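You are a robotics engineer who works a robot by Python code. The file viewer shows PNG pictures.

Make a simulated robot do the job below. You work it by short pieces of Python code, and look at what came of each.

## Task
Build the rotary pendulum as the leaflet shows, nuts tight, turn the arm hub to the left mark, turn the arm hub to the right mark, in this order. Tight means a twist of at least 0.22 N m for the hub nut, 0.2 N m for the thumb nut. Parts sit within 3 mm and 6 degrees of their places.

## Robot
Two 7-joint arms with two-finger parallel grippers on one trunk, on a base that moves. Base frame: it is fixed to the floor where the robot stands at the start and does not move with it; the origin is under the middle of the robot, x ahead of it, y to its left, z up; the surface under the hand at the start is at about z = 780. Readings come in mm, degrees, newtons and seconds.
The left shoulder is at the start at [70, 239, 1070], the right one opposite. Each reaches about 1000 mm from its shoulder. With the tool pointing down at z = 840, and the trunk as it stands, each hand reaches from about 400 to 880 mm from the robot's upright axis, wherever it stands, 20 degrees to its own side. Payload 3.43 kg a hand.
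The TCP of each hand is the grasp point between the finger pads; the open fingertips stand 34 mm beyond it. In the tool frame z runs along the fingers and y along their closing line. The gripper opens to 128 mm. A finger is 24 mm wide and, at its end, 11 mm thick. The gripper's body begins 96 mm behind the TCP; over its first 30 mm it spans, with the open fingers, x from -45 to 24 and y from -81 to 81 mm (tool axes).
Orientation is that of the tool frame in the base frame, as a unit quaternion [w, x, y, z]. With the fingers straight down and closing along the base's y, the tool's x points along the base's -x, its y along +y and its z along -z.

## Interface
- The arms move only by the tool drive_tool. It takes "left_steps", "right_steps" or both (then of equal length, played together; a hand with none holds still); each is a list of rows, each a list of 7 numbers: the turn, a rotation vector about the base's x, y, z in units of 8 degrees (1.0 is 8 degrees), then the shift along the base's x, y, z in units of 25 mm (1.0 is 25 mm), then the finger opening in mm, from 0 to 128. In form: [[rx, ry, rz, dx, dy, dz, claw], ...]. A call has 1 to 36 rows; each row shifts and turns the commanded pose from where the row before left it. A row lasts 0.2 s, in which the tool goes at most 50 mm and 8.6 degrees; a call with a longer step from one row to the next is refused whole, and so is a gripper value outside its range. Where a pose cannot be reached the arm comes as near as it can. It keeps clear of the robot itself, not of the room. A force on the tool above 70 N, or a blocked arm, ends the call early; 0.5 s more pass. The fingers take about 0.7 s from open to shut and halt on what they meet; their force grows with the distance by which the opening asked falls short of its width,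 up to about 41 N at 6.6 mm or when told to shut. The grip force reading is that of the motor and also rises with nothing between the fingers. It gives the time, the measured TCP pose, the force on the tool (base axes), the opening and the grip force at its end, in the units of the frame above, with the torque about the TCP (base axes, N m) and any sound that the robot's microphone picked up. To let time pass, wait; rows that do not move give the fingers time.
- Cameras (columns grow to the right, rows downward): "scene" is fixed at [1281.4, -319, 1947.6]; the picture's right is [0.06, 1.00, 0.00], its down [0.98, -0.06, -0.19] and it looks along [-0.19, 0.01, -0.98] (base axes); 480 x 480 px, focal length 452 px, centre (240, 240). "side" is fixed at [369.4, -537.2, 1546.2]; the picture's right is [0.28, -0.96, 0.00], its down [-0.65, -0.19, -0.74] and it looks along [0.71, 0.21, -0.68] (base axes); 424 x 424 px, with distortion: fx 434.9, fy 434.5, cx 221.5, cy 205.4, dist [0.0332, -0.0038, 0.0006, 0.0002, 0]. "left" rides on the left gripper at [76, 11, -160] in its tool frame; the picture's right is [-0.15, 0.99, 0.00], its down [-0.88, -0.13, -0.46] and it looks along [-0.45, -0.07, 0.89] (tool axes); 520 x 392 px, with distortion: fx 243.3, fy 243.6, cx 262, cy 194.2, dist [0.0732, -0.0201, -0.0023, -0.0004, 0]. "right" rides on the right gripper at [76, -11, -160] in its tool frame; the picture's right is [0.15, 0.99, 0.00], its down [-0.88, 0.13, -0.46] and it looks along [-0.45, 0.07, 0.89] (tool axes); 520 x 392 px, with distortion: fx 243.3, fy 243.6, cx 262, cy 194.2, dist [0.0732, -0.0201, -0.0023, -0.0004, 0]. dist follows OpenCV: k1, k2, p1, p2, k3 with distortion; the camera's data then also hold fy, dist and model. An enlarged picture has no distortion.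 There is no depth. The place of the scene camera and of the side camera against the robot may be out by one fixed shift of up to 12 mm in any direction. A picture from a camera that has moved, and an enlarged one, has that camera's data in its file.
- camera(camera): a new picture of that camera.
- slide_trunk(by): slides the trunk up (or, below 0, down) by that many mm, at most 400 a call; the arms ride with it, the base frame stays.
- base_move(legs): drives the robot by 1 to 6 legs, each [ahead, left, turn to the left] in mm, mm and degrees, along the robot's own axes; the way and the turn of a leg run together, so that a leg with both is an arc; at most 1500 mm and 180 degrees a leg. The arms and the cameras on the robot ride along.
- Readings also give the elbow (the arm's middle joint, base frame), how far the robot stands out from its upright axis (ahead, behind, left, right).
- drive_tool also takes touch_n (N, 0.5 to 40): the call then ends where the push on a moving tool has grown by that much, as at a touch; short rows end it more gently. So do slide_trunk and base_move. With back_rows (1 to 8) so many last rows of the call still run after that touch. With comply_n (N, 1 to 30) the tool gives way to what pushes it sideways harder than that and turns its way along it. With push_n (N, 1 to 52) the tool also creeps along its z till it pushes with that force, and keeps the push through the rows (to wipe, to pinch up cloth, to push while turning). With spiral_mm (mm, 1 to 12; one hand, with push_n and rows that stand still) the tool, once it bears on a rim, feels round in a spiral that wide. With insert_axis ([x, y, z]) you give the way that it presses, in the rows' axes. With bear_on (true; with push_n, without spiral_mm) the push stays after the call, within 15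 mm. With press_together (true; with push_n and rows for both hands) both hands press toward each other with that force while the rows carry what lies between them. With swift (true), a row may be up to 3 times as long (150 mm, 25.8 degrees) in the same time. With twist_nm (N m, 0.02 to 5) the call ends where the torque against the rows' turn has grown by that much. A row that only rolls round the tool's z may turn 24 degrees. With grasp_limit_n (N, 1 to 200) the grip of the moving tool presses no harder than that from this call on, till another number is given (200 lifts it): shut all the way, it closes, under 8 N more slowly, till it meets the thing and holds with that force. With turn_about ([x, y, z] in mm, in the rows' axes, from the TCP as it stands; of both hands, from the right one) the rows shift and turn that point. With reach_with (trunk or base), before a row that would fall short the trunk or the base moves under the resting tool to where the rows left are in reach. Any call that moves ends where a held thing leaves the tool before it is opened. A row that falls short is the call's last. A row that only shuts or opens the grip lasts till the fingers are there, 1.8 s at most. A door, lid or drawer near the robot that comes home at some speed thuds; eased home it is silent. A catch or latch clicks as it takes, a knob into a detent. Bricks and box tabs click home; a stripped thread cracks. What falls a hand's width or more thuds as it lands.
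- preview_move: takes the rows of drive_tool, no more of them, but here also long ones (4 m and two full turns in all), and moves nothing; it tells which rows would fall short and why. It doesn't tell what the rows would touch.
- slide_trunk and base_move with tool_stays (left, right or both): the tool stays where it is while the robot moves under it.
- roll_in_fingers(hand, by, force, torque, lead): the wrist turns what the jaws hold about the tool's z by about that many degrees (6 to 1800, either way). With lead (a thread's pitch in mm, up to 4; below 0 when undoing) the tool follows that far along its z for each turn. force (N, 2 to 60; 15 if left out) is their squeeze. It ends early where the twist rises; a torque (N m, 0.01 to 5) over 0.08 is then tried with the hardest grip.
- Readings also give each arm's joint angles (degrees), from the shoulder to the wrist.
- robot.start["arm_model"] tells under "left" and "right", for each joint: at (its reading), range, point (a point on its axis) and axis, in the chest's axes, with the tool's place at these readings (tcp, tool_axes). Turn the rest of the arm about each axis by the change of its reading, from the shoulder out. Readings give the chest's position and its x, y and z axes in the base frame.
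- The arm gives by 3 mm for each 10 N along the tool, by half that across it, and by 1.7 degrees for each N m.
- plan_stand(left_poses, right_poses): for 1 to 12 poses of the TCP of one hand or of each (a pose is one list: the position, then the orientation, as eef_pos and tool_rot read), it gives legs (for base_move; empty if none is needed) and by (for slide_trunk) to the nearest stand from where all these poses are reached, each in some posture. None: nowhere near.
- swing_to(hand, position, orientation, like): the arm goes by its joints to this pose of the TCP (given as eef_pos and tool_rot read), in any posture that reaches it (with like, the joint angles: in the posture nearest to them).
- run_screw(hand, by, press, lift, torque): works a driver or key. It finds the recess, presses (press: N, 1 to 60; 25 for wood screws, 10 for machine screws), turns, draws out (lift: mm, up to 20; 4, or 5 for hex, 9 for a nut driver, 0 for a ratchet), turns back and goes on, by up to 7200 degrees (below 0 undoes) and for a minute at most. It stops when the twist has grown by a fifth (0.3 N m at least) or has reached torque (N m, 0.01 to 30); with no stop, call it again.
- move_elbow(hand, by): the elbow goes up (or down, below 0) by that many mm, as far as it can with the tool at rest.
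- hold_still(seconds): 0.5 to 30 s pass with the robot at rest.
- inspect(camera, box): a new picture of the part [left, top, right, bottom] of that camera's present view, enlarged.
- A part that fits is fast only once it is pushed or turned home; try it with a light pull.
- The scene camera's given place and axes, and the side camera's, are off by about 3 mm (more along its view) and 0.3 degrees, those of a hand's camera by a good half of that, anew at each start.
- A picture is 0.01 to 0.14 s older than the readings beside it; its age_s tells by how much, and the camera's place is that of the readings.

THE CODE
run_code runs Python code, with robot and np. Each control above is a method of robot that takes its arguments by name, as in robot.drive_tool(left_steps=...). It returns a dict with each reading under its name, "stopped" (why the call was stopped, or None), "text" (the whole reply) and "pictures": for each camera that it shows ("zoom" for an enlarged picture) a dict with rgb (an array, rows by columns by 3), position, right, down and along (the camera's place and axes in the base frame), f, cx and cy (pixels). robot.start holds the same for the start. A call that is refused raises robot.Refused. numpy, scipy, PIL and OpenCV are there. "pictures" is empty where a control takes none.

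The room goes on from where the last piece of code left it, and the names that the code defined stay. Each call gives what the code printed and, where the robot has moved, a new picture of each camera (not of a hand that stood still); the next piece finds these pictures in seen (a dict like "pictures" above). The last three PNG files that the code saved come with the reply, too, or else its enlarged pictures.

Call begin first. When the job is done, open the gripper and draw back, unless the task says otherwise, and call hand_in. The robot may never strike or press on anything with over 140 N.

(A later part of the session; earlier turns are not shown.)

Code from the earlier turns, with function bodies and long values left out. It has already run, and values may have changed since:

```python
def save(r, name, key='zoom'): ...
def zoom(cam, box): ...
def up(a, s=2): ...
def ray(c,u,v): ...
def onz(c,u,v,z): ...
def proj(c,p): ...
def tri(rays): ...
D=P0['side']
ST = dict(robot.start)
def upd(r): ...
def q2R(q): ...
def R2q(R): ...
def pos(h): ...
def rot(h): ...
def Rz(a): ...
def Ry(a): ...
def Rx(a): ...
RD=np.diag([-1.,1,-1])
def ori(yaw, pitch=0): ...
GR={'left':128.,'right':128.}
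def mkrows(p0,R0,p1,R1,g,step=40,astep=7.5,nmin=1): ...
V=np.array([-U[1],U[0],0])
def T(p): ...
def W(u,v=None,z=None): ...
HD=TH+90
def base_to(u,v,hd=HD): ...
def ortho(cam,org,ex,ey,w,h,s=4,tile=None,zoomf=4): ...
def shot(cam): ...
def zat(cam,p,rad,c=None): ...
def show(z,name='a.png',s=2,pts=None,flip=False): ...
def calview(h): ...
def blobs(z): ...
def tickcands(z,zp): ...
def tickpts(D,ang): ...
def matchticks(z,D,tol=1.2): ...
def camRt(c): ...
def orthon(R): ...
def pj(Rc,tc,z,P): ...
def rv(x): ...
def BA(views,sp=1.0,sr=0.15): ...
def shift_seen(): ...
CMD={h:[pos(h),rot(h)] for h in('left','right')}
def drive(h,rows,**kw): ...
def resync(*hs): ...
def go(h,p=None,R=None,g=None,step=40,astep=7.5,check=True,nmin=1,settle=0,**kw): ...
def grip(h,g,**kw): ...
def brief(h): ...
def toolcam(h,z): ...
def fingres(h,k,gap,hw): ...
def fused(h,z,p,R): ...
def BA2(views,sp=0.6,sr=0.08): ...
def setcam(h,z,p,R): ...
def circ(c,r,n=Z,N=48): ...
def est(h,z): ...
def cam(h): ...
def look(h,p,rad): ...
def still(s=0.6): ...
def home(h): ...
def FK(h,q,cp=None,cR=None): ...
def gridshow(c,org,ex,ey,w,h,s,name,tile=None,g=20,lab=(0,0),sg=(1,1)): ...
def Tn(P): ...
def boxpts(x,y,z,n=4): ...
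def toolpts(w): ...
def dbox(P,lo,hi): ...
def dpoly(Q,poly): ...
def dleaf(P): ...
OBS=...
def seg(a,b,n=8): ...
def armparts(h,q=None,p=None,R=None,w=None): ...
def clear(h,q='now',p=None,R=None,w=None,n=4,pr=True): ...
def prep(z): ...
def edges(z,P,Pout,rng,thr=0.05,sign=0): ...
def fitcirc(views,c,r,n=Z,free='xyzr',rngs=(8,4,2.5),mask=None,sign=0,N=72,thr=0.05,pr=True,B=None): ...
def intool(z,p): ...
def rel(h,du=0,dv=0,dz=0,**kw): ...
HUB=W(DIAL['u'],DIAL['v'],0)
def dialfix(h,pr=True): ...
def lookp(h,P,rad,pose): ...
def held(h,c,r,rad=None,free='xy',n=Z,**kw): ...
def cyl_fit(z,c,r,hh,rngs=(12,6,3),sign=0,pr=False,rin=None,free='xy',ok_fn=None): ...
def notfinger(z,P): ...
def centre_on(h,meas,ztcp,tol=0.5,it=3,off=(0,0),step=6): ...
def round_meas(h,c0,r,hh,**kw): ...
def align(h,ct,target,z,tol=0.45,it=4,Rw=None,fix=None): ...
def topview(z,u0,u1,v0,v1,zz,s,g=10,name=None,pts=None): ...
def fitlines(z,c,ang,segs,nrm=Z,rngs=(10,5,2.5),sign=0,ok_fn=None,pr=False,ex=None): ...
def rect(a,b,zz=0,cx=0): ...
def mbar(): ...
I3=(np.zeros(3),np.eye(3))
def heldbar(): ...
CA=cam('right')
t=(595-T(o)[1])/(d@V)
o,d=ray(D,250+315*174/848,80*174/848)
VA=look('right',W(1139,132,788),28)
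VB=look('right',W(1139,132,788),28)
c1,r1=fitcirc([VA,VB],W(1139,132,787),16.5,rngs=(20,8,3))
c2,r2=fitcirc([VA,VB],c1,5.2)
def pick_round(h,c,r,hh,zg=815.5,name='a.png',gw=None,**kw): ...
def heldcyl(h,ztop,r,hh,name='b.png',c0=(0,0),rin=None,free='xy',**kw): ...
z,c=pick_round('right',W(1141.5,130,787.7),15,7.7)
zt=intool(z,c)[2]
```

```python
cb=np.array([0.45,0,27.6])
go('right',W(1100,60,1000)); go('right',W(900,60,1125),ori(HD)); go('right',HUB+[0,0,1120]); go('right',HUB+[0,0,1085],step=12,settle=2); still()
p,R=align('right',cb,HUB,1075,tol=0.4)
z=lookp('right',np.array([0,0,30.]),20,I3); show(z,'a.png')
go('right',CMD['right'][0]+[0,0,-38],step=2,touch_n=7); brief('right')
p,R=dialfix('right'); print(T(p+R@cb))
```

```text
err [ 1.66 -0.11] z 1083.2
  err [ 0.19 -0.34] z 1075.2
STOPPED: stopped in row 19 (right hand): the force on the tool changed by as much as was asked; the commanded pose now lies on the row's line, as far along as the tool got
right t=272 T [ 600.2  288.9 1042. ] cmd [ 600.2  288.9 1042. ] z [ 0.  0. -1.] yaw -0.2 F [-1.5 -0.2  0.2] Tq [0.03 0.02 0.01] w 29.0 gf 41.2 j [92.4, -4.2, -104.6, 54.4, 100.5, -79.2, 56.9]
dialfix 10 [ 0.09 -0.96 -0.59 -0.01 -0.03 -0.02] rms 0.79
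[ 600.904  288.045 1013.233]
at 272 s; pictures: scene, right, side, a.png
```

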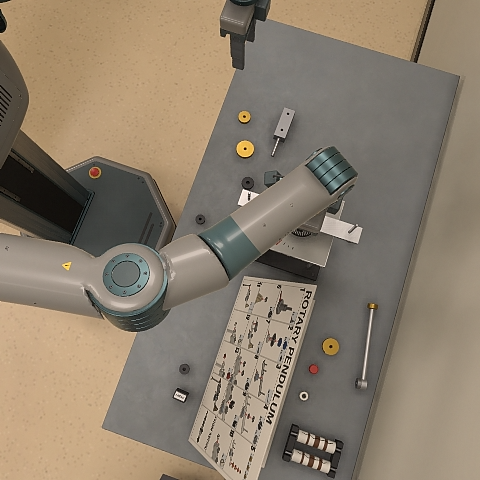

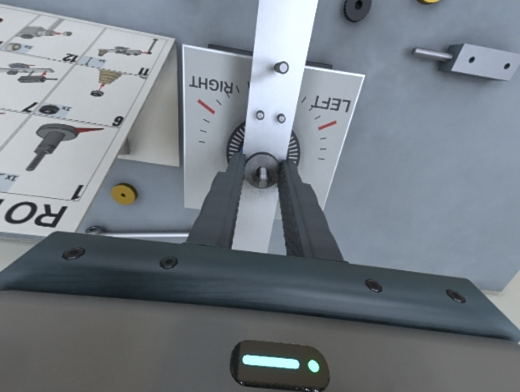

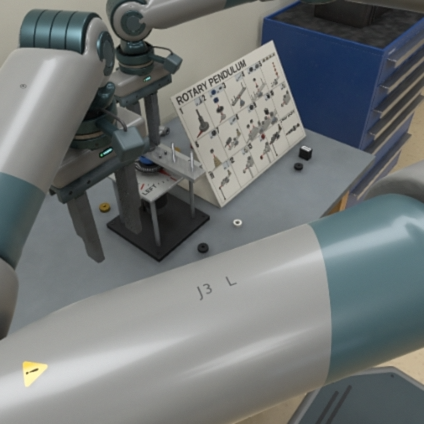

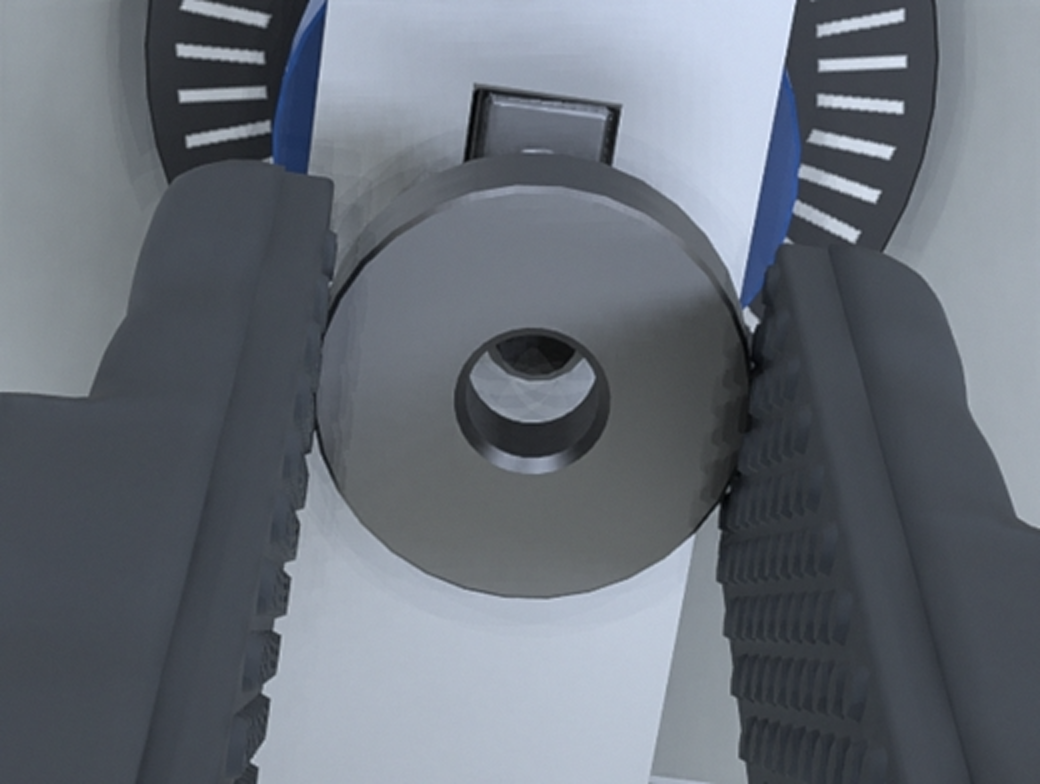

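```python
grip('right',44); rel('right',0,0,85,step=15); home('right')
go('left',W(470,130,930),ori(HD),g=56,settle=2); still(); clear('left')
VA=look('left',W(498,130,792),26)
go('left',W(480,70,860),ori(HD,35),settle=2); still(); clear('left'); brief('left')
VB=look('left',W(498,130,788),20); show(VB,'b.png',flip=True); show(VA,'a.png')
N2=look('left',W(600,145,788),20); show(N2,'c.png',flip=True)
```

```text
off command [0.122 0.277 4.6  ] [-0.064  0.095  0.179]
left clear [(27, 'body', 'bar'), (64, 'fing', 'bar'), (64, 'fing', 'stand'), (78, 'body', 'stand')]
left clear [(64, 'fing', 'table'), (110, 'body', 'bar'), (118, 'fing', 'stand'), (120, 'box', 'bar')]
left t=282 T [481.1  69.8 863.4] cmd [480.2  70.  860.3] z [-0.005  0.575 -0.818] yaw 0.3 F [ 0.4 -0.  -0.8] Tq [-0.01 -0.01 -0.01] w 56.0 gf 0.1 j [46.5, 47.4, -91.4, 129.9, 10.4, -82.9, 90.2]
at 282 s; pictures: scene, right, left, side, b.png, a.png, c.png
```

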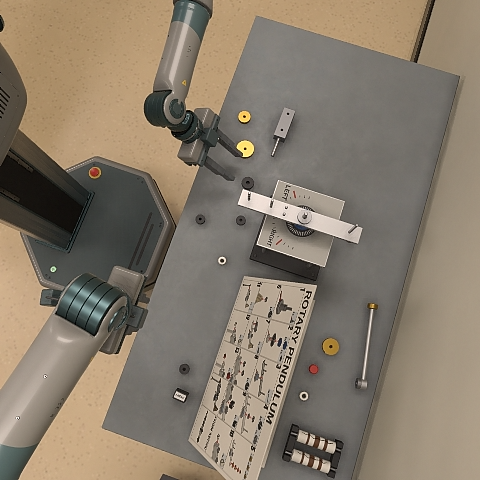

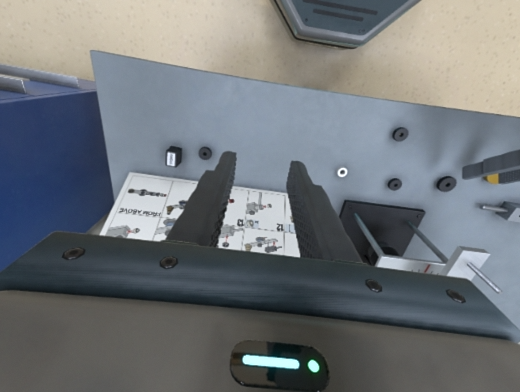

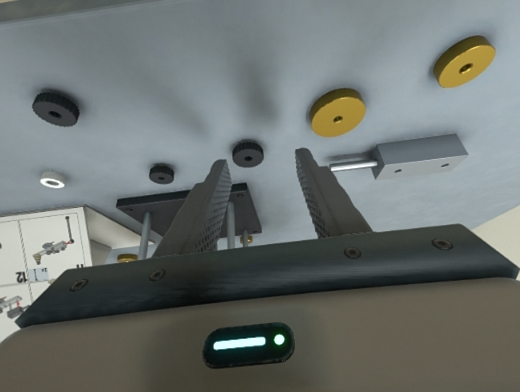

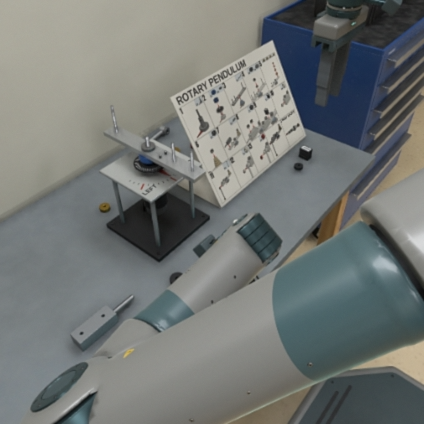

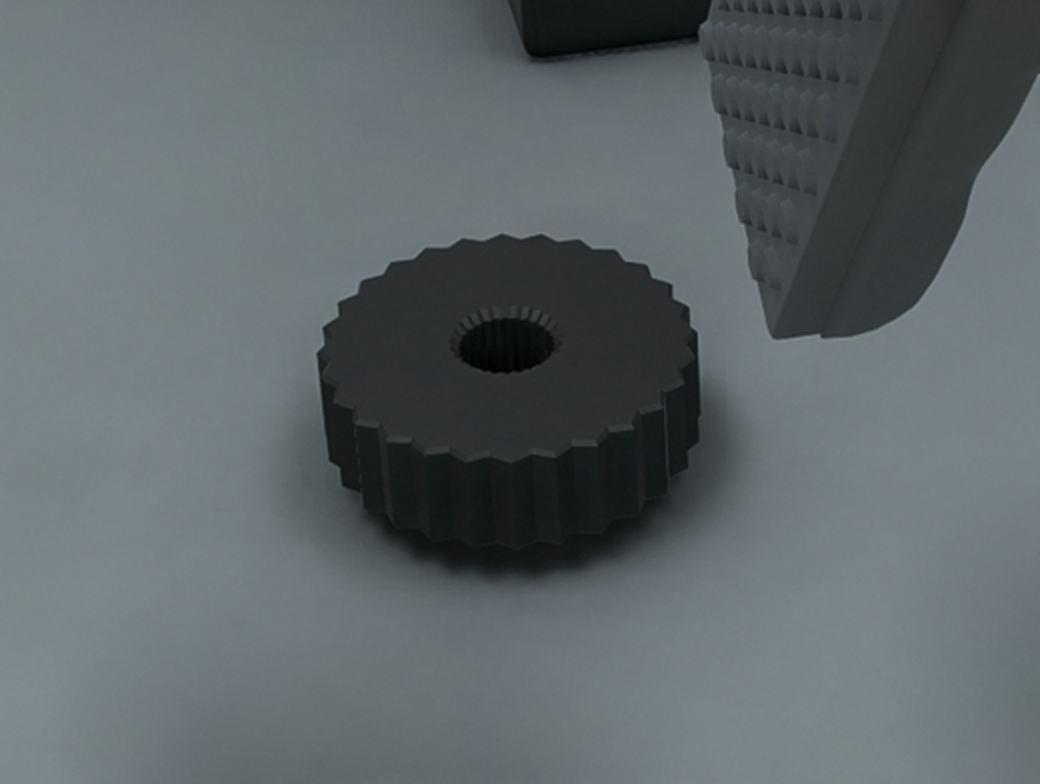

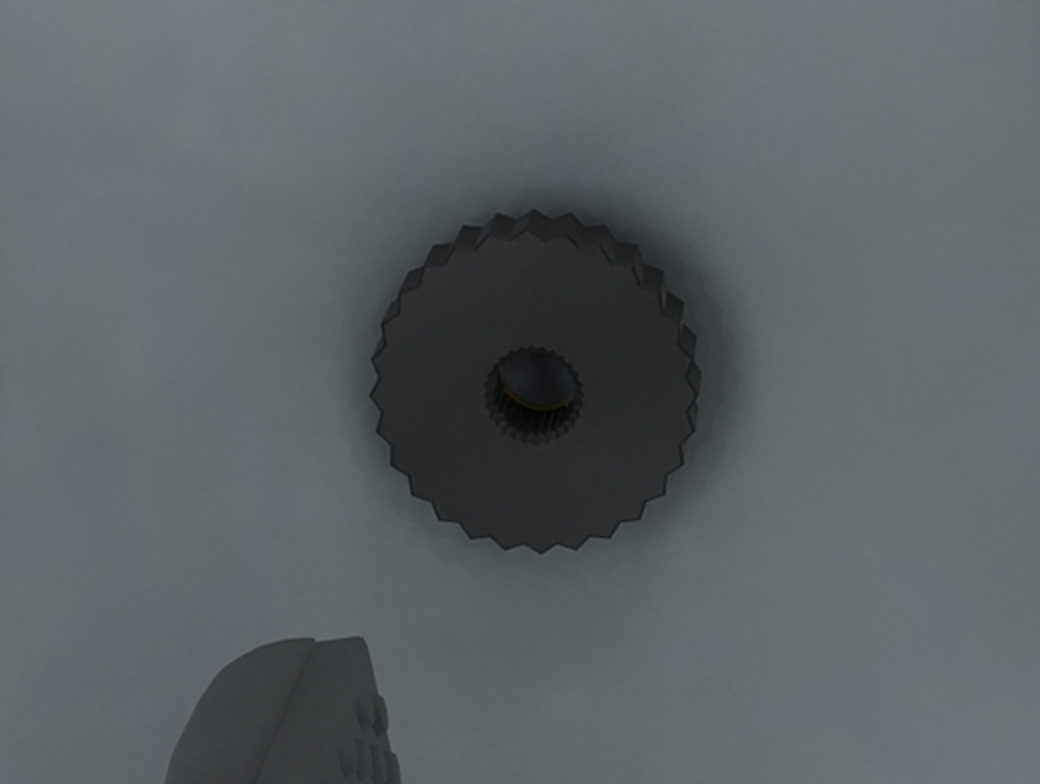

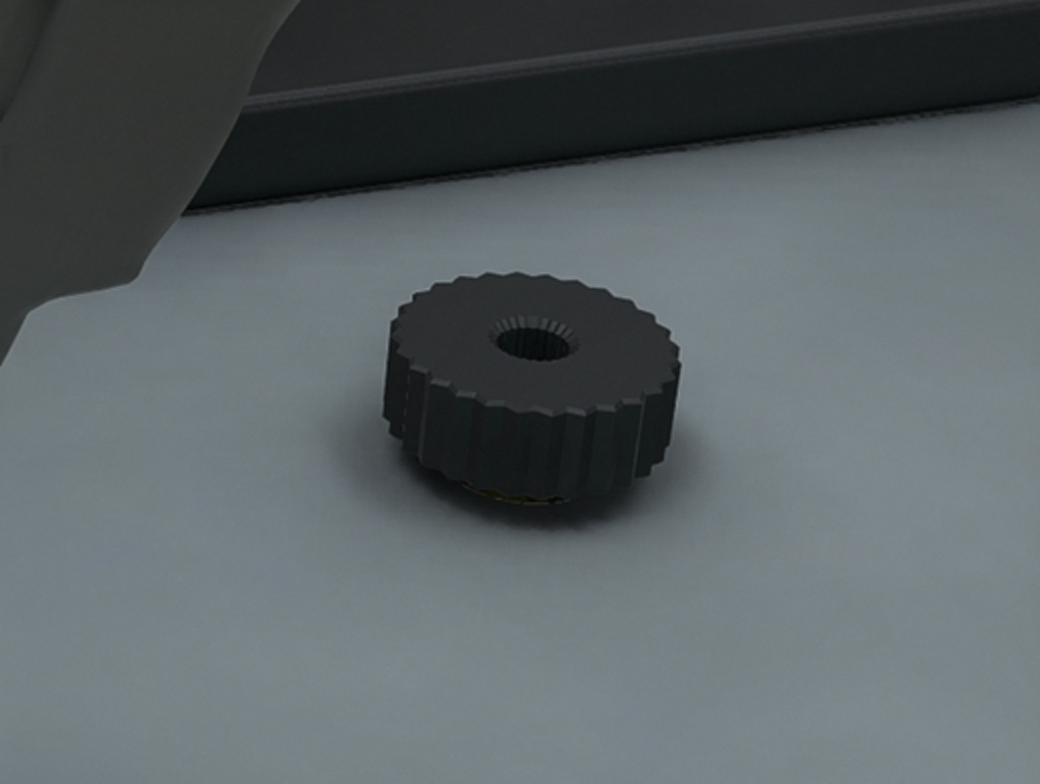

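```python
pt,e=tri([ray(VA,534/2,395/2),ray(VB,(1040-508)/2,(784-340)/2)]); print(T(pt),e)
c1,r1=fitcirc([VA,VB],pt,15.8,rngs=(6,3),free='xyzr')
go('left',W(480,110,880),ori(HD),settle=1); clear('left')
z,c=pick_round('left',pt,15.8,10.5,zg=818.5)
```

```text
[497.41  129.018 794.05 ] [0.1265638195709799, 0.12656381957143975]
circle [497.49 129.34 793.66] d=32.89 inl 46/144 rms 0.46
left clear [(19, 'body', 'bar'), (59, 'box', 'stand'), (67, 'fing', 'bar'), (68, 'flange', 'bar')]
  part in tool [-0.24  1.51 54.89] T [497.2 127.8 794.1] tcp z 848.9
  part in tool [-0.71 -1.63 35.37] T [497.4 129.2 794.1] tcp z 829.4
  part in tool [-0.7  -1.68 35.37] T [497.4 129.2 794.1] tcp z 829.4
  part in tool [ 0.53  1.48 24.51] T [497.6 129.6 794.1] tcp z 818.6
  part in tool [ 0.27 -0.91 23.56] T [497.5 128.2 794.1] tcp z 817.6
  part in tool [ 0.37 -0.1  23.66] T [497.2 128.1 794.1] tcp z 817.7
left clear [(23, 'fing', 'table'), (32, 'box', 'stand'), (33, 'fore', 'bar'), (33, 'wrist', 'bar'), (34, 'body', 'bar')]
at 292 s; pictures: scene, left, side, a.png
```

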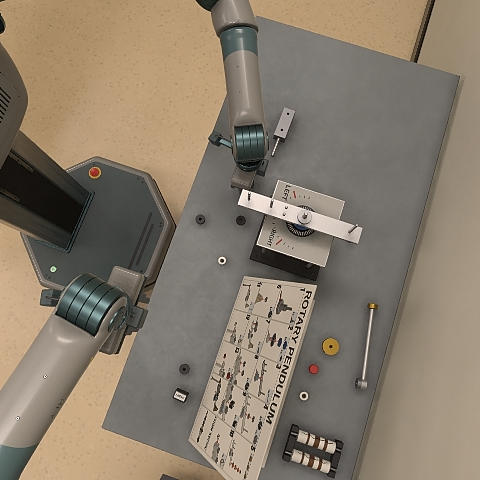

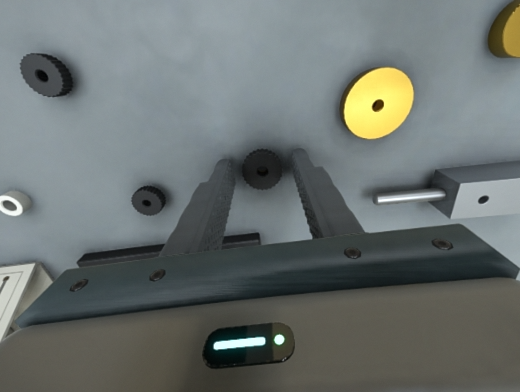

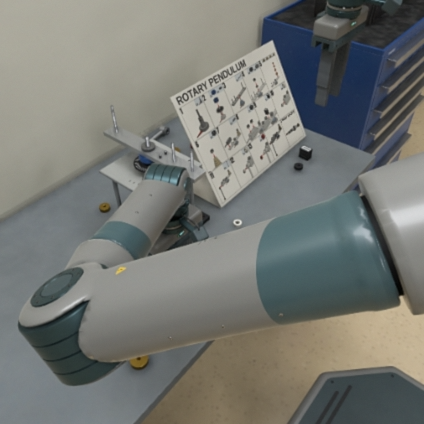

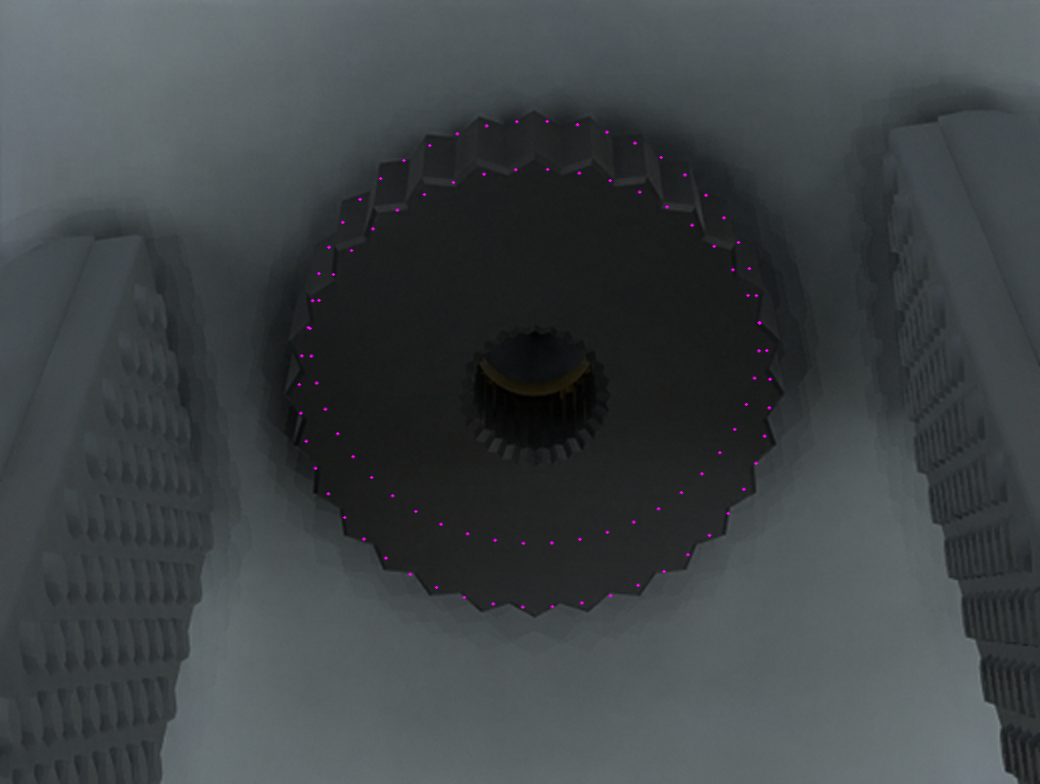

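```python
zt=intool(z,c)[2]
grip('left',0); still(); brief('left'); rel('left',0,0,20,step=8); rel('left',-60,-10,20,step=20); still()
cn=heldcyl('left',zt,16.2,10.5,rin=4.6)
go('left',W(420,120,1130)); go('left',W(420,260,1130)); clear('left')
def orih(yaw,down): # fingers point along yaw, tipped down; camera on top
    return ori(yaw,90-down)@Rz(180)
Rh=orih(HD,15)
print(robot.preview_move(right_steps=mkrows(*CMD['right'],W(620,60,1040),Rh,60,40,7.5))['text'])
print(ST['right_joint angles'])
```

```text
left t=293 T [497.5 128.3 819.2] cmd [497.3 128.9 818.5] z [ 0.002 -0.001 -1.   ] yaw 0.1 F [-0.3  0.3  0.2] Tq [0.01 0.01 0.  ] w 32.4 gf 41.1 j [58.2, 37.4, -87.0, 99.9, 61.9, -78.3, 65.5]
held [ 0.37 -0.08 23.66] inl 18 d 32.40
  hole [ 0.08  0.15 23.66] d 9.58
left clear [(155, 'fing', 'bar'), (170, 'fing', 'shaft'), (176, 'body', 'bar'), (177, 'fing', 'stand')]
right hand would fall short: row 12, 13, 14, 15, 16, 17, 18, 19, 20, 21, 22, 24 (row 12: joint 4, 7 at its end (1 is at the shoulder); short by 10.0 mm and 6.0 degrees; another posture of the arm reaches the last pose; with reach_with the robot looks for a place from which the rows are in reach)
[105.1, 48.2, -104.5, 130.8, 95.3, -81.0, 80.5]
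at 300 s; pictures: scene, left, side, b.png
```

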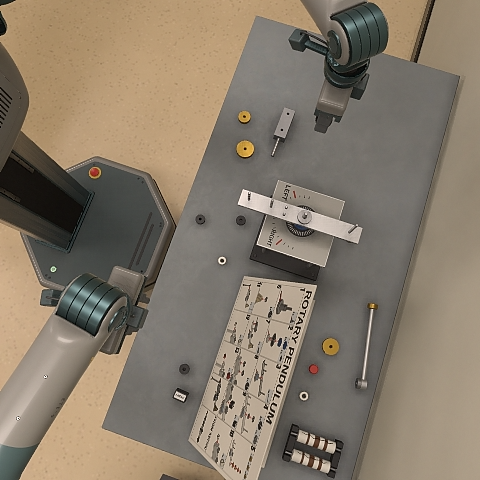

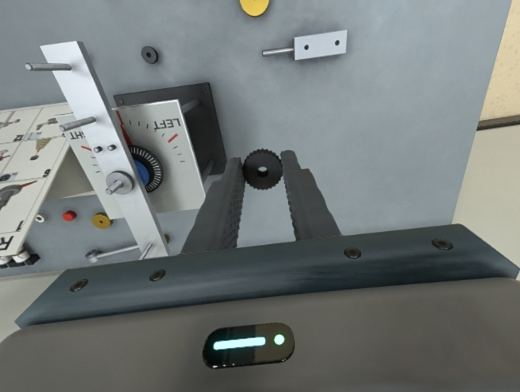

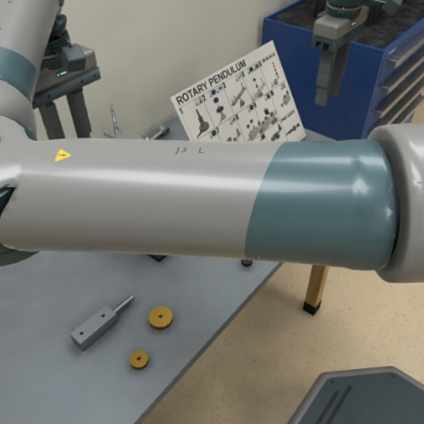

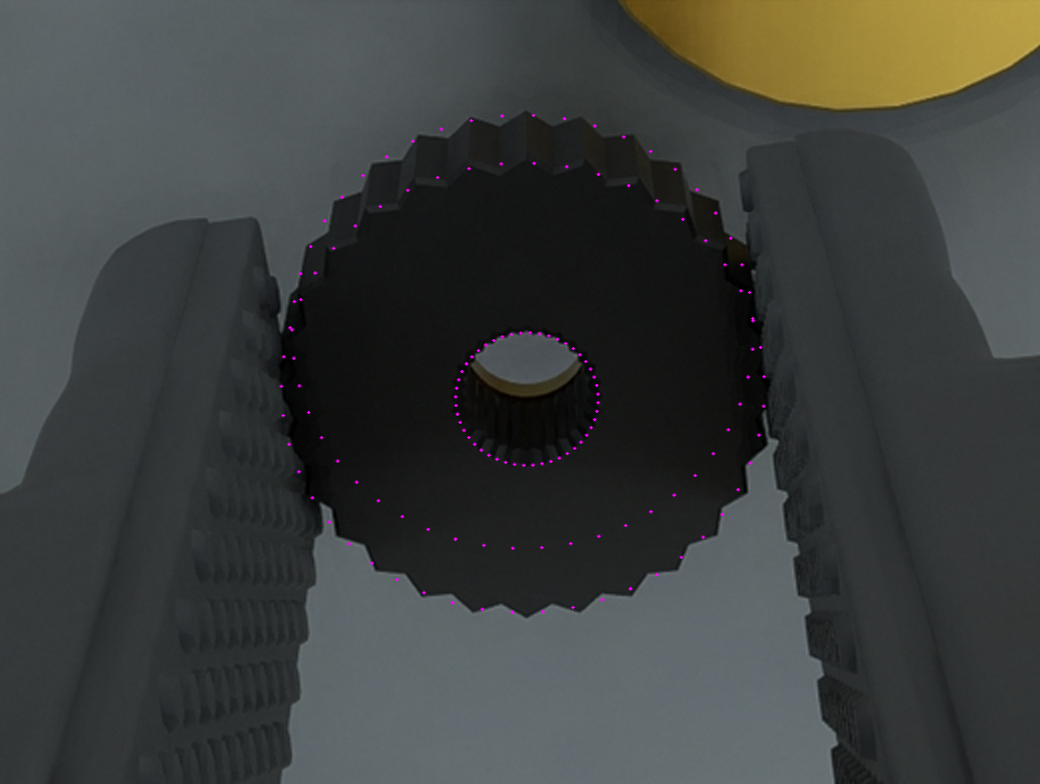

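```python
go('right',W(850,50,1130),ori(HD+90),g=60); go('right',W(820,60,1130),ori(HD+179)); brief('right')
go('right',W(720,70,1080),orih(HD,50)); brief('right')
go('right',W(600,70,1030),orih(HD,20),settle=2); still(); brief('right'); clear('right'); print(T(ST['right_elbow']))
show(look('right',W(600,220,1010),70),'a.png')
```

```text
right t=306 T [ 819.5   58.2 1128.8] cmd [ 819.9   59.5 1129.7] z [ 0.006  0.001 -1.   ] yaw -181.1 F [ 0.8  0.2 -0.5] Tq [ 0.    0.   -0.01] w 59.9 gf 0.1 j [100.2, 36.3, -94.9, 124.8, 97.1, -86.5, -91.7]
right t=308 T [ 719.7   70.7 1078.7] cmd [ 719.9   70.2 1079.7] z [ 0.002  0.638 -0.77 ] yaw -180.0 F [ 0.2 -0.9 -0.2] Tq [-0.03  0.02 -0.02] w 59.9 gf 0.1 j [94.5, 15.3, -107.1, 139.2, 48.0, -99.6, -55.1]
right t=312 T [ 598.6   73.1 1028.7] cmd [ 599.9   70.6 1029.6] z [ 0.003  0.939 -0.345] yaw -180.1 F [-0.7  0.5  0.7] Tq [-0.01 -0.    0.  ] w 59.9 gf 0.0 j [92.4, -17.7, -131.2, 122.6, 31.1, -116.0, -30.0]
right clear [(49, 'fing', 'bar'), (135, 'fing', 'stand'), (137, 'body', 'bar'), (165, 'box', 'bar')]
[ 772.187   53.55  1320.7  ]
at 312 s; pictures: scene, right, side, a.png
```

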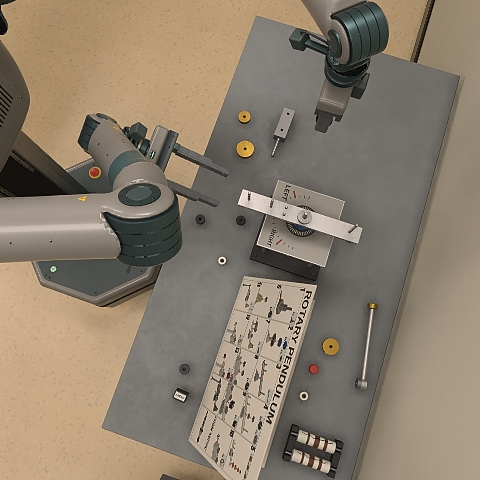

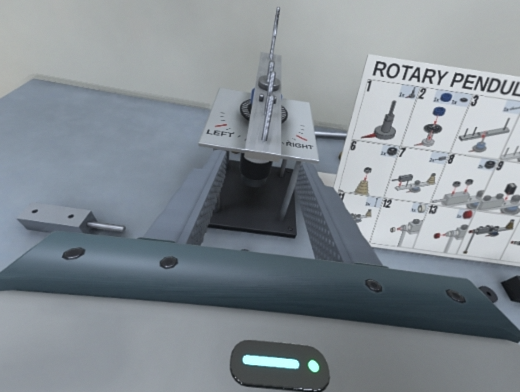

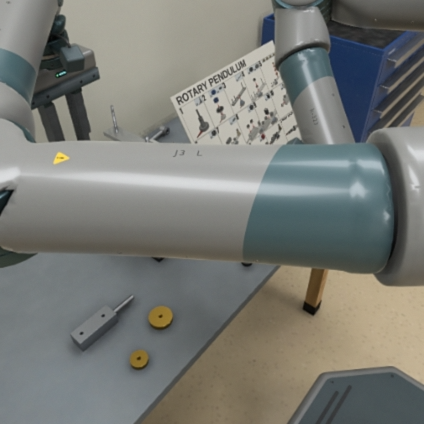

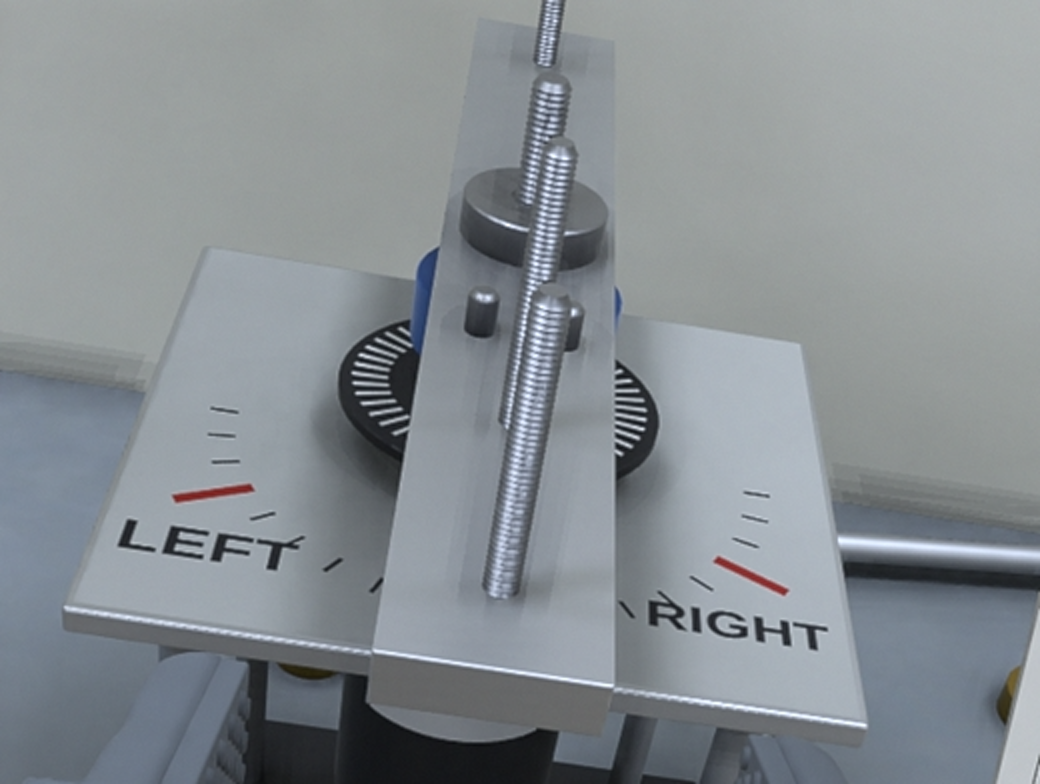

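```python
z=look('right',W(600,220,1010),70)
print(T(onz(z,370/2,652/2,1005)),T(onz(z,614/2,690/2,1005)),T(onz(z,502/2,590/2,1005)))
def onv(z,u,v,vv):
    o,d=ray(z,u,v); return o+d*(vv-T(o)[1])/(d@V)
print('studs',T(onv(z,552/2,293/2,162.7)),T(onv(z,562/2,143/2,212.7)),T(onv(z,552/2,76/2,287.7)),T(onv(z,483/2,291/2,244.7)))
z2=look('right',W(600,388,1040),40); show(z2,'b.png',pts=[np.array([W(601,387.7,zz) for zz in range(1005,1090,5)])])
go('right',W(600.2,140,1011),orih(HD,20),g=50,step=10,touch_n=4,settle=2); still(); brief('right'); clear('right'); print(T(ST['right_elbow']))
z=look('right',W(600,170,1005),40); show(z,'a.png')
```

```text
[ 580.336  144.66  1005.   ] [ 616.545  144.033 1005.   ] [ 598.879  164.973 1005.   ]
studs [ 598.566  162.7   1053.868] [ 598.77   212.7   1054.116] [ 597.999  287.7   1037.846] [ 590.251  244.7   1014.114]
right t=316 T [ 601.2  140.2 1011.3] cmd [ 600.4  140.  1011.1] z [ 0.002  0.939 -0.345] yaw -180.0 F [-0.2  0.9 -0.4] Tq [ 0.03 -0.01 -0.01] w 49.6 gf 0.0 j [91.3, -12.6, -132.9, 114.1, 24.4, -106.1, -36.5]
right clear [(4, 'fing', 'bar'), (68, 'body', 'bar'), (68, 'fing', 'stand'), (98, 'box', 'bar')]
[ 810.579   62.663 1317.2  ]
at 316 s; pictures: scene, right, side, b.png, a.png
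```

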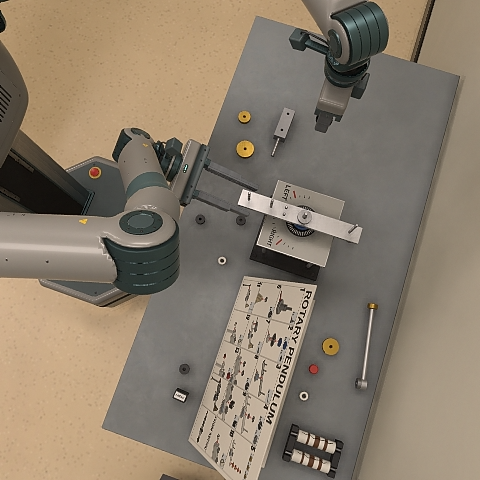

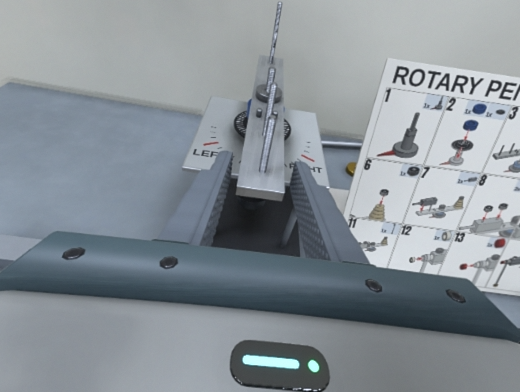

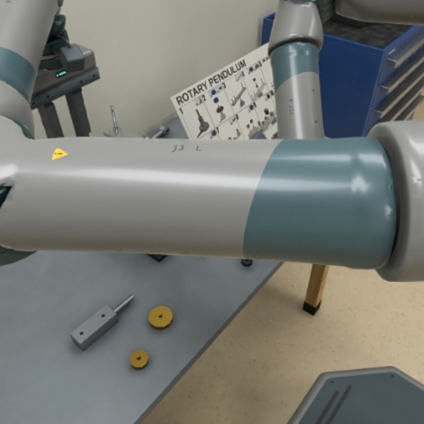

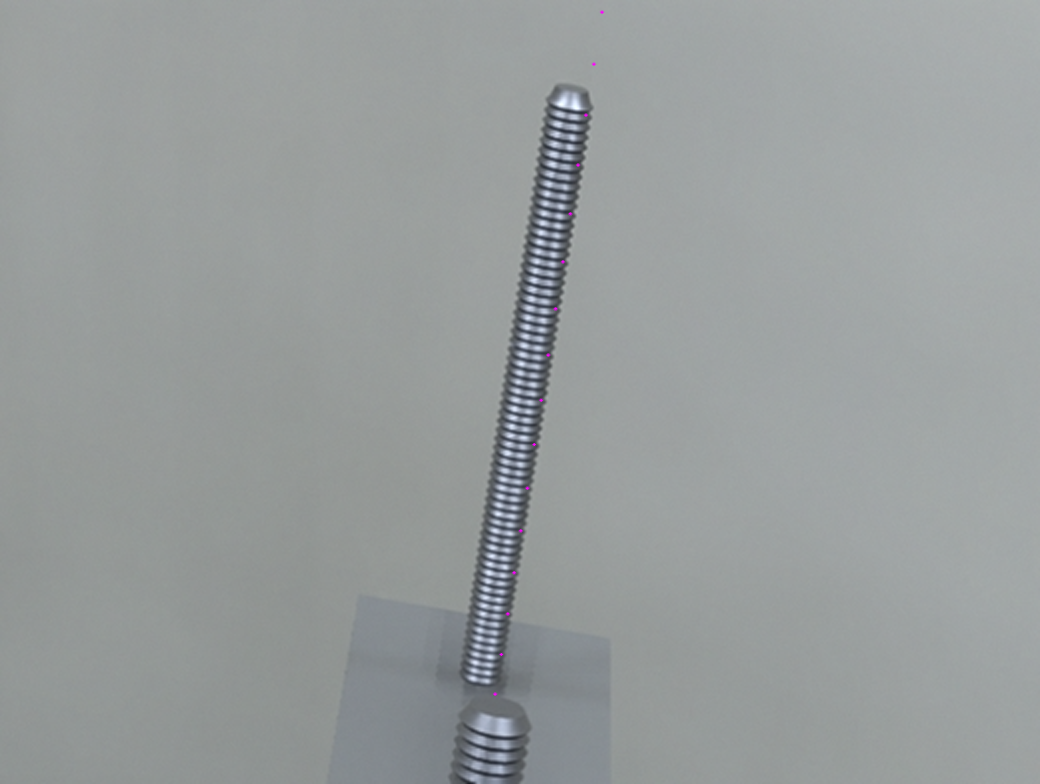

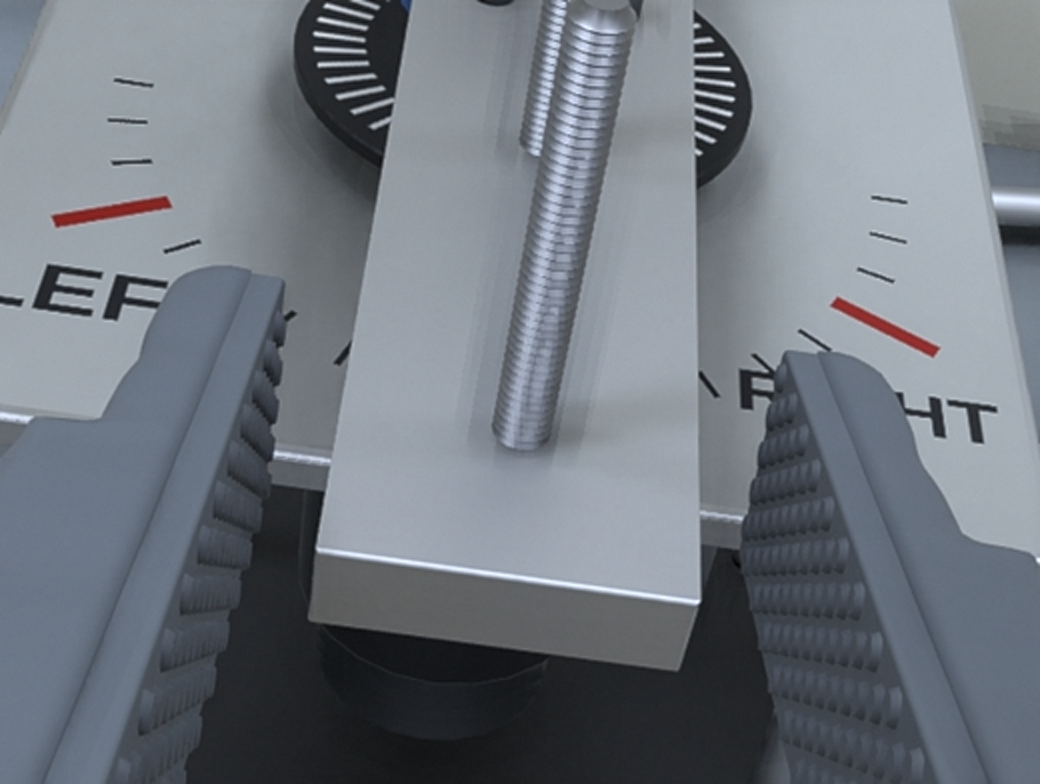

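```python
rel('right',-0.8,0,0,g=39,settle=2); still(); brief('right')
cn=np.array([0.2,0.05,23.7])
go('left',HUB+[0,0,1125],ori(HD+15),step=25); go('left',HUB+[0,0,1088],step=12,settle=2); still(); brief('left')
p,R=align('left',cn,HUB,1078,tol=0.35)
show(look('right',W(600,288,1040),25),'a.png')
go('left',CMD['left'][0]+[0,0,-12],step=1,touch_n=4); brief('left')
p,R=dialfix('left'); print(T(p+R@cn))
show(look('right',W(600,288,1040),25),'b.png')
```

```text
right t=317 T [ 600.2  139.  1010. ] cmd [ 599.7  139.7 1010.8] z [ 0.001  0.941 -0.338] yaw -180.0 F [-0.4  0.5 -0.2] Tq [-0.01 -0.    0.01] w 38.3 gf 0.0 j [89.2, -11.8, -132.4, 113.3, 22.2, -107.1, -38.1]
left t=322 T [ 603.2  286.4 1087.2] cmd [ 601.2  287.4 1087.9] z [-0.001  0.003 -1.   ] yaw 14.7 F [ 0.3 -0.1 -0.8] Tq [-0.01  0.01  0.01] w 32.4 gf 40.9 j [82.2, 18.2, -77.1, 75.6, 79.7, -97.9, 71.1]
  err [-1.9   1.12] z 1087.4
  err [ 0.6  -0.29] z 1078.6
  err [ 0.26 -0.99] z 1078.5
  err [0.22 0.56] z 1078.2
  err [-0.2  -0.65] z 1078.4
STOPPED: stopped in row 8 (left hand): the force on the tool changed by as much as was asked; the commanded pose now lies on the row's line, as far along as the tool got
left t=330 T [ 600.8  287.6 1074.5] cmd [ 600.8  287.6 1074.5] z [-0.002 -0.004 -1.   ] yaw 14.7 F [-0.6 -2.3  0. ] Tq [-0.13  0.01  0.01] w 32.4 gf 40.7 j [81.1, 18.1, -77.3, 74.7, 79.0, -97.2, 70.2]
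dialfix 10 [ 0.44  0.29 -0.22 -0.01 -0.08  0.03] rms 0.80
[ 600.936  288.115 1050.657]
at 330 s; pictures: scene, right, left, side, a.png, b.png
```

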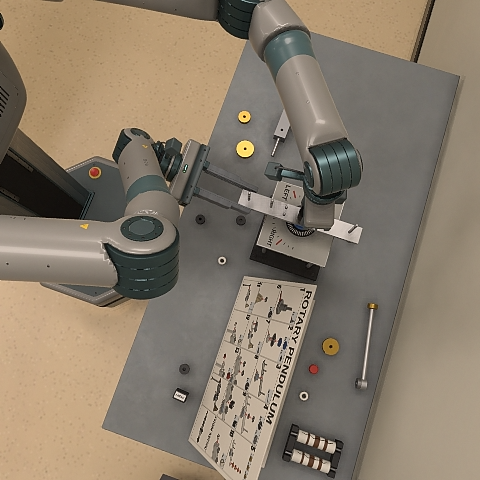

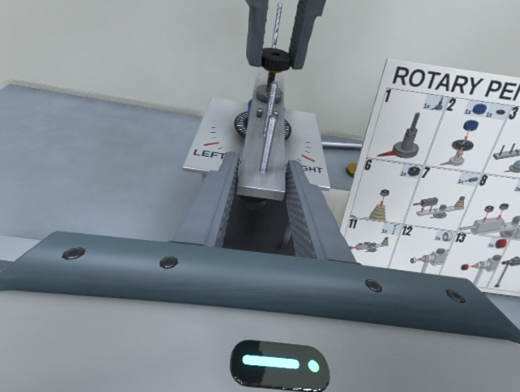

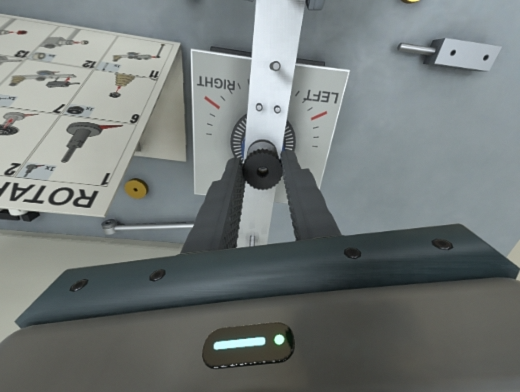

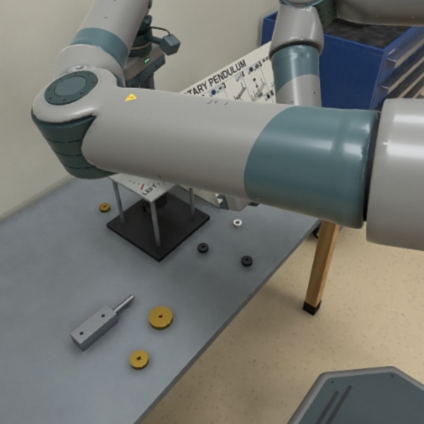

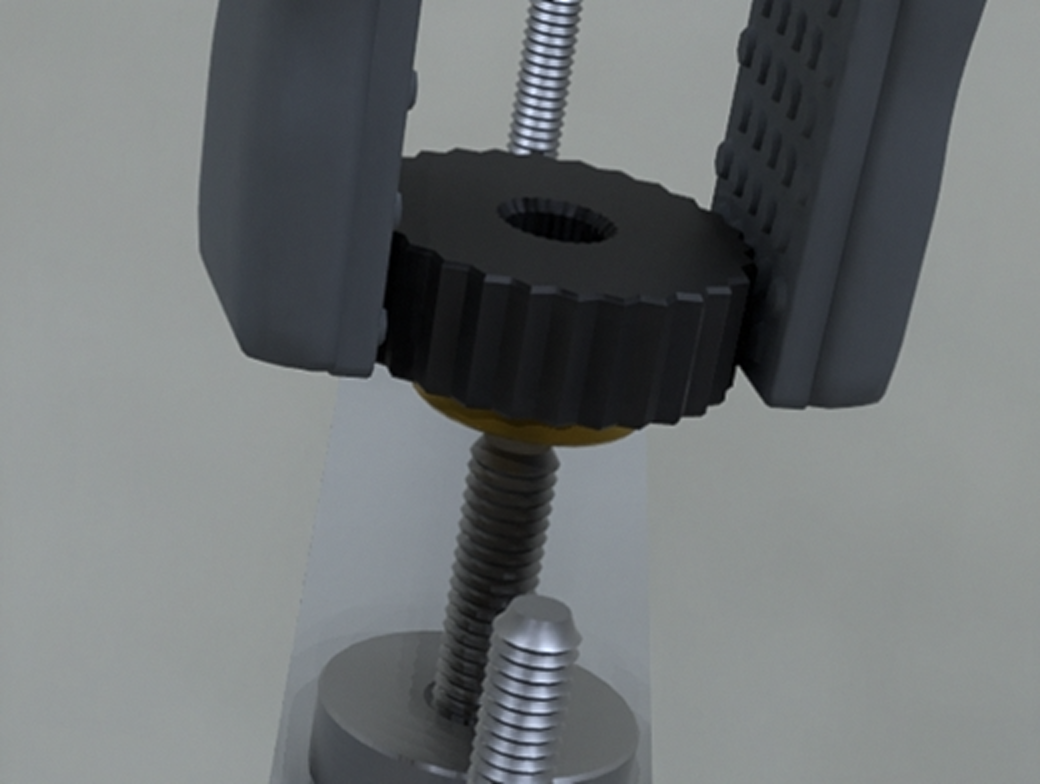

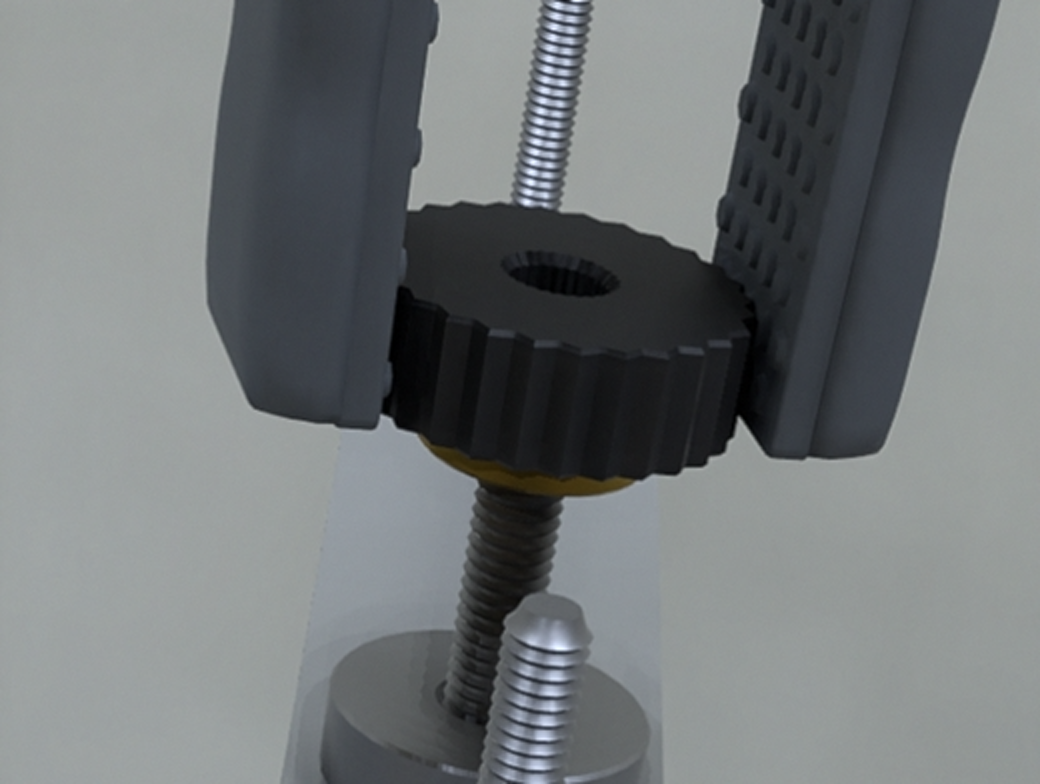

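```python
def roll(h,deg,per=12,dz=0,**kw):
    n=int(np.ceil(abs(deg)/per)); ax=CMD[h][1][:,2]
    rows=[[*map(float,ax*deg/n/8),*map(float,ax*dz/n/25),GR[h]] for _ in range(n)]
    r=drive(h,rows,**kw); return r
def extra(r):
    for l in r['text'].split('\n'):
        if not any(l.startswith(k) for k in('time','left_','right_','trunk travel','robot x','stands out','chest')): print('   >',l)
r=roll('left',-70,push_n=4,twist_nm=0.15); extra(r); brief('left')
r=roll('left',150,push_n=4,twist_nm=0.15); extra(r); brief('left')
show(look('right',W(600,288,1040),25),'a.png')
r=roll('left',150,push_n=4,twist_nm=0.15); extra(r); brief('left'); brief('right')
show(look('right',W(600,288,1040),25),'b.png')
```

```text
> left joints allow a turn about the tool's z of: [310.0, -40.0]
left t=332 T [ 600.7  287.6 1072.3] cmd [ 600.7  287.6 1072.3] z [-0.011 -0.01  -1.   ] yaw 84.7 F [ 0.1 -2.7 -0.3] Tq [-0.04 -0.04  0.01] w 32.4 gf 41.1 j [77.5, 16.9, -70.9, 74.2, 73.9, -101.8, 139.0]
   > left joints allow a turn about the tool's z of: [160.0, -190.0]
left t=335 T [ 600.5  288.3 1058.3] cmd [ 600.5  288.3 1058.3] z [-0.01  -0.022 -1.   ] yaw -65.4 F [-0.7 -3.2 -0.3] Tq [-0.02  0.25  0.04] w 32.4 gf 40.6 j [79.9, 17.4, -77.7, 73.1, 78.3, -97.2, -10.7]
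   > left joints allow a turn about the tool's z of: [10.0, -340.0]
left t=338 T [ 602.3  289.6 1056.4] cmd [ 602.3  289.6 1056.4] z [-0.018 -0.012 -1.   ] yaw -215.1 F [ 0.6 -0.5  3.6] Tq [0.16 0.3  0.02] w 32.3 gf 40.9 j [81.9, 17.7, -81.7, 73.3, 80.8, -94.5, -159.8]
right t=338 T [ 600.6  138.8 1010.2] cmd [ 599.7  139.7 1010.8] z [ 0.001  0.941 -0.338] yaw -180.0 F [0.  0.  0.4] Tq [-0.02  0.    0.  ] w 38.3 gf 0.1 j [89.2, -11.9, -132.4, 113.2, 22.3, -107.1, -38.2]
at 338 s; pictures: scene, left, side, a.png, b.png
```

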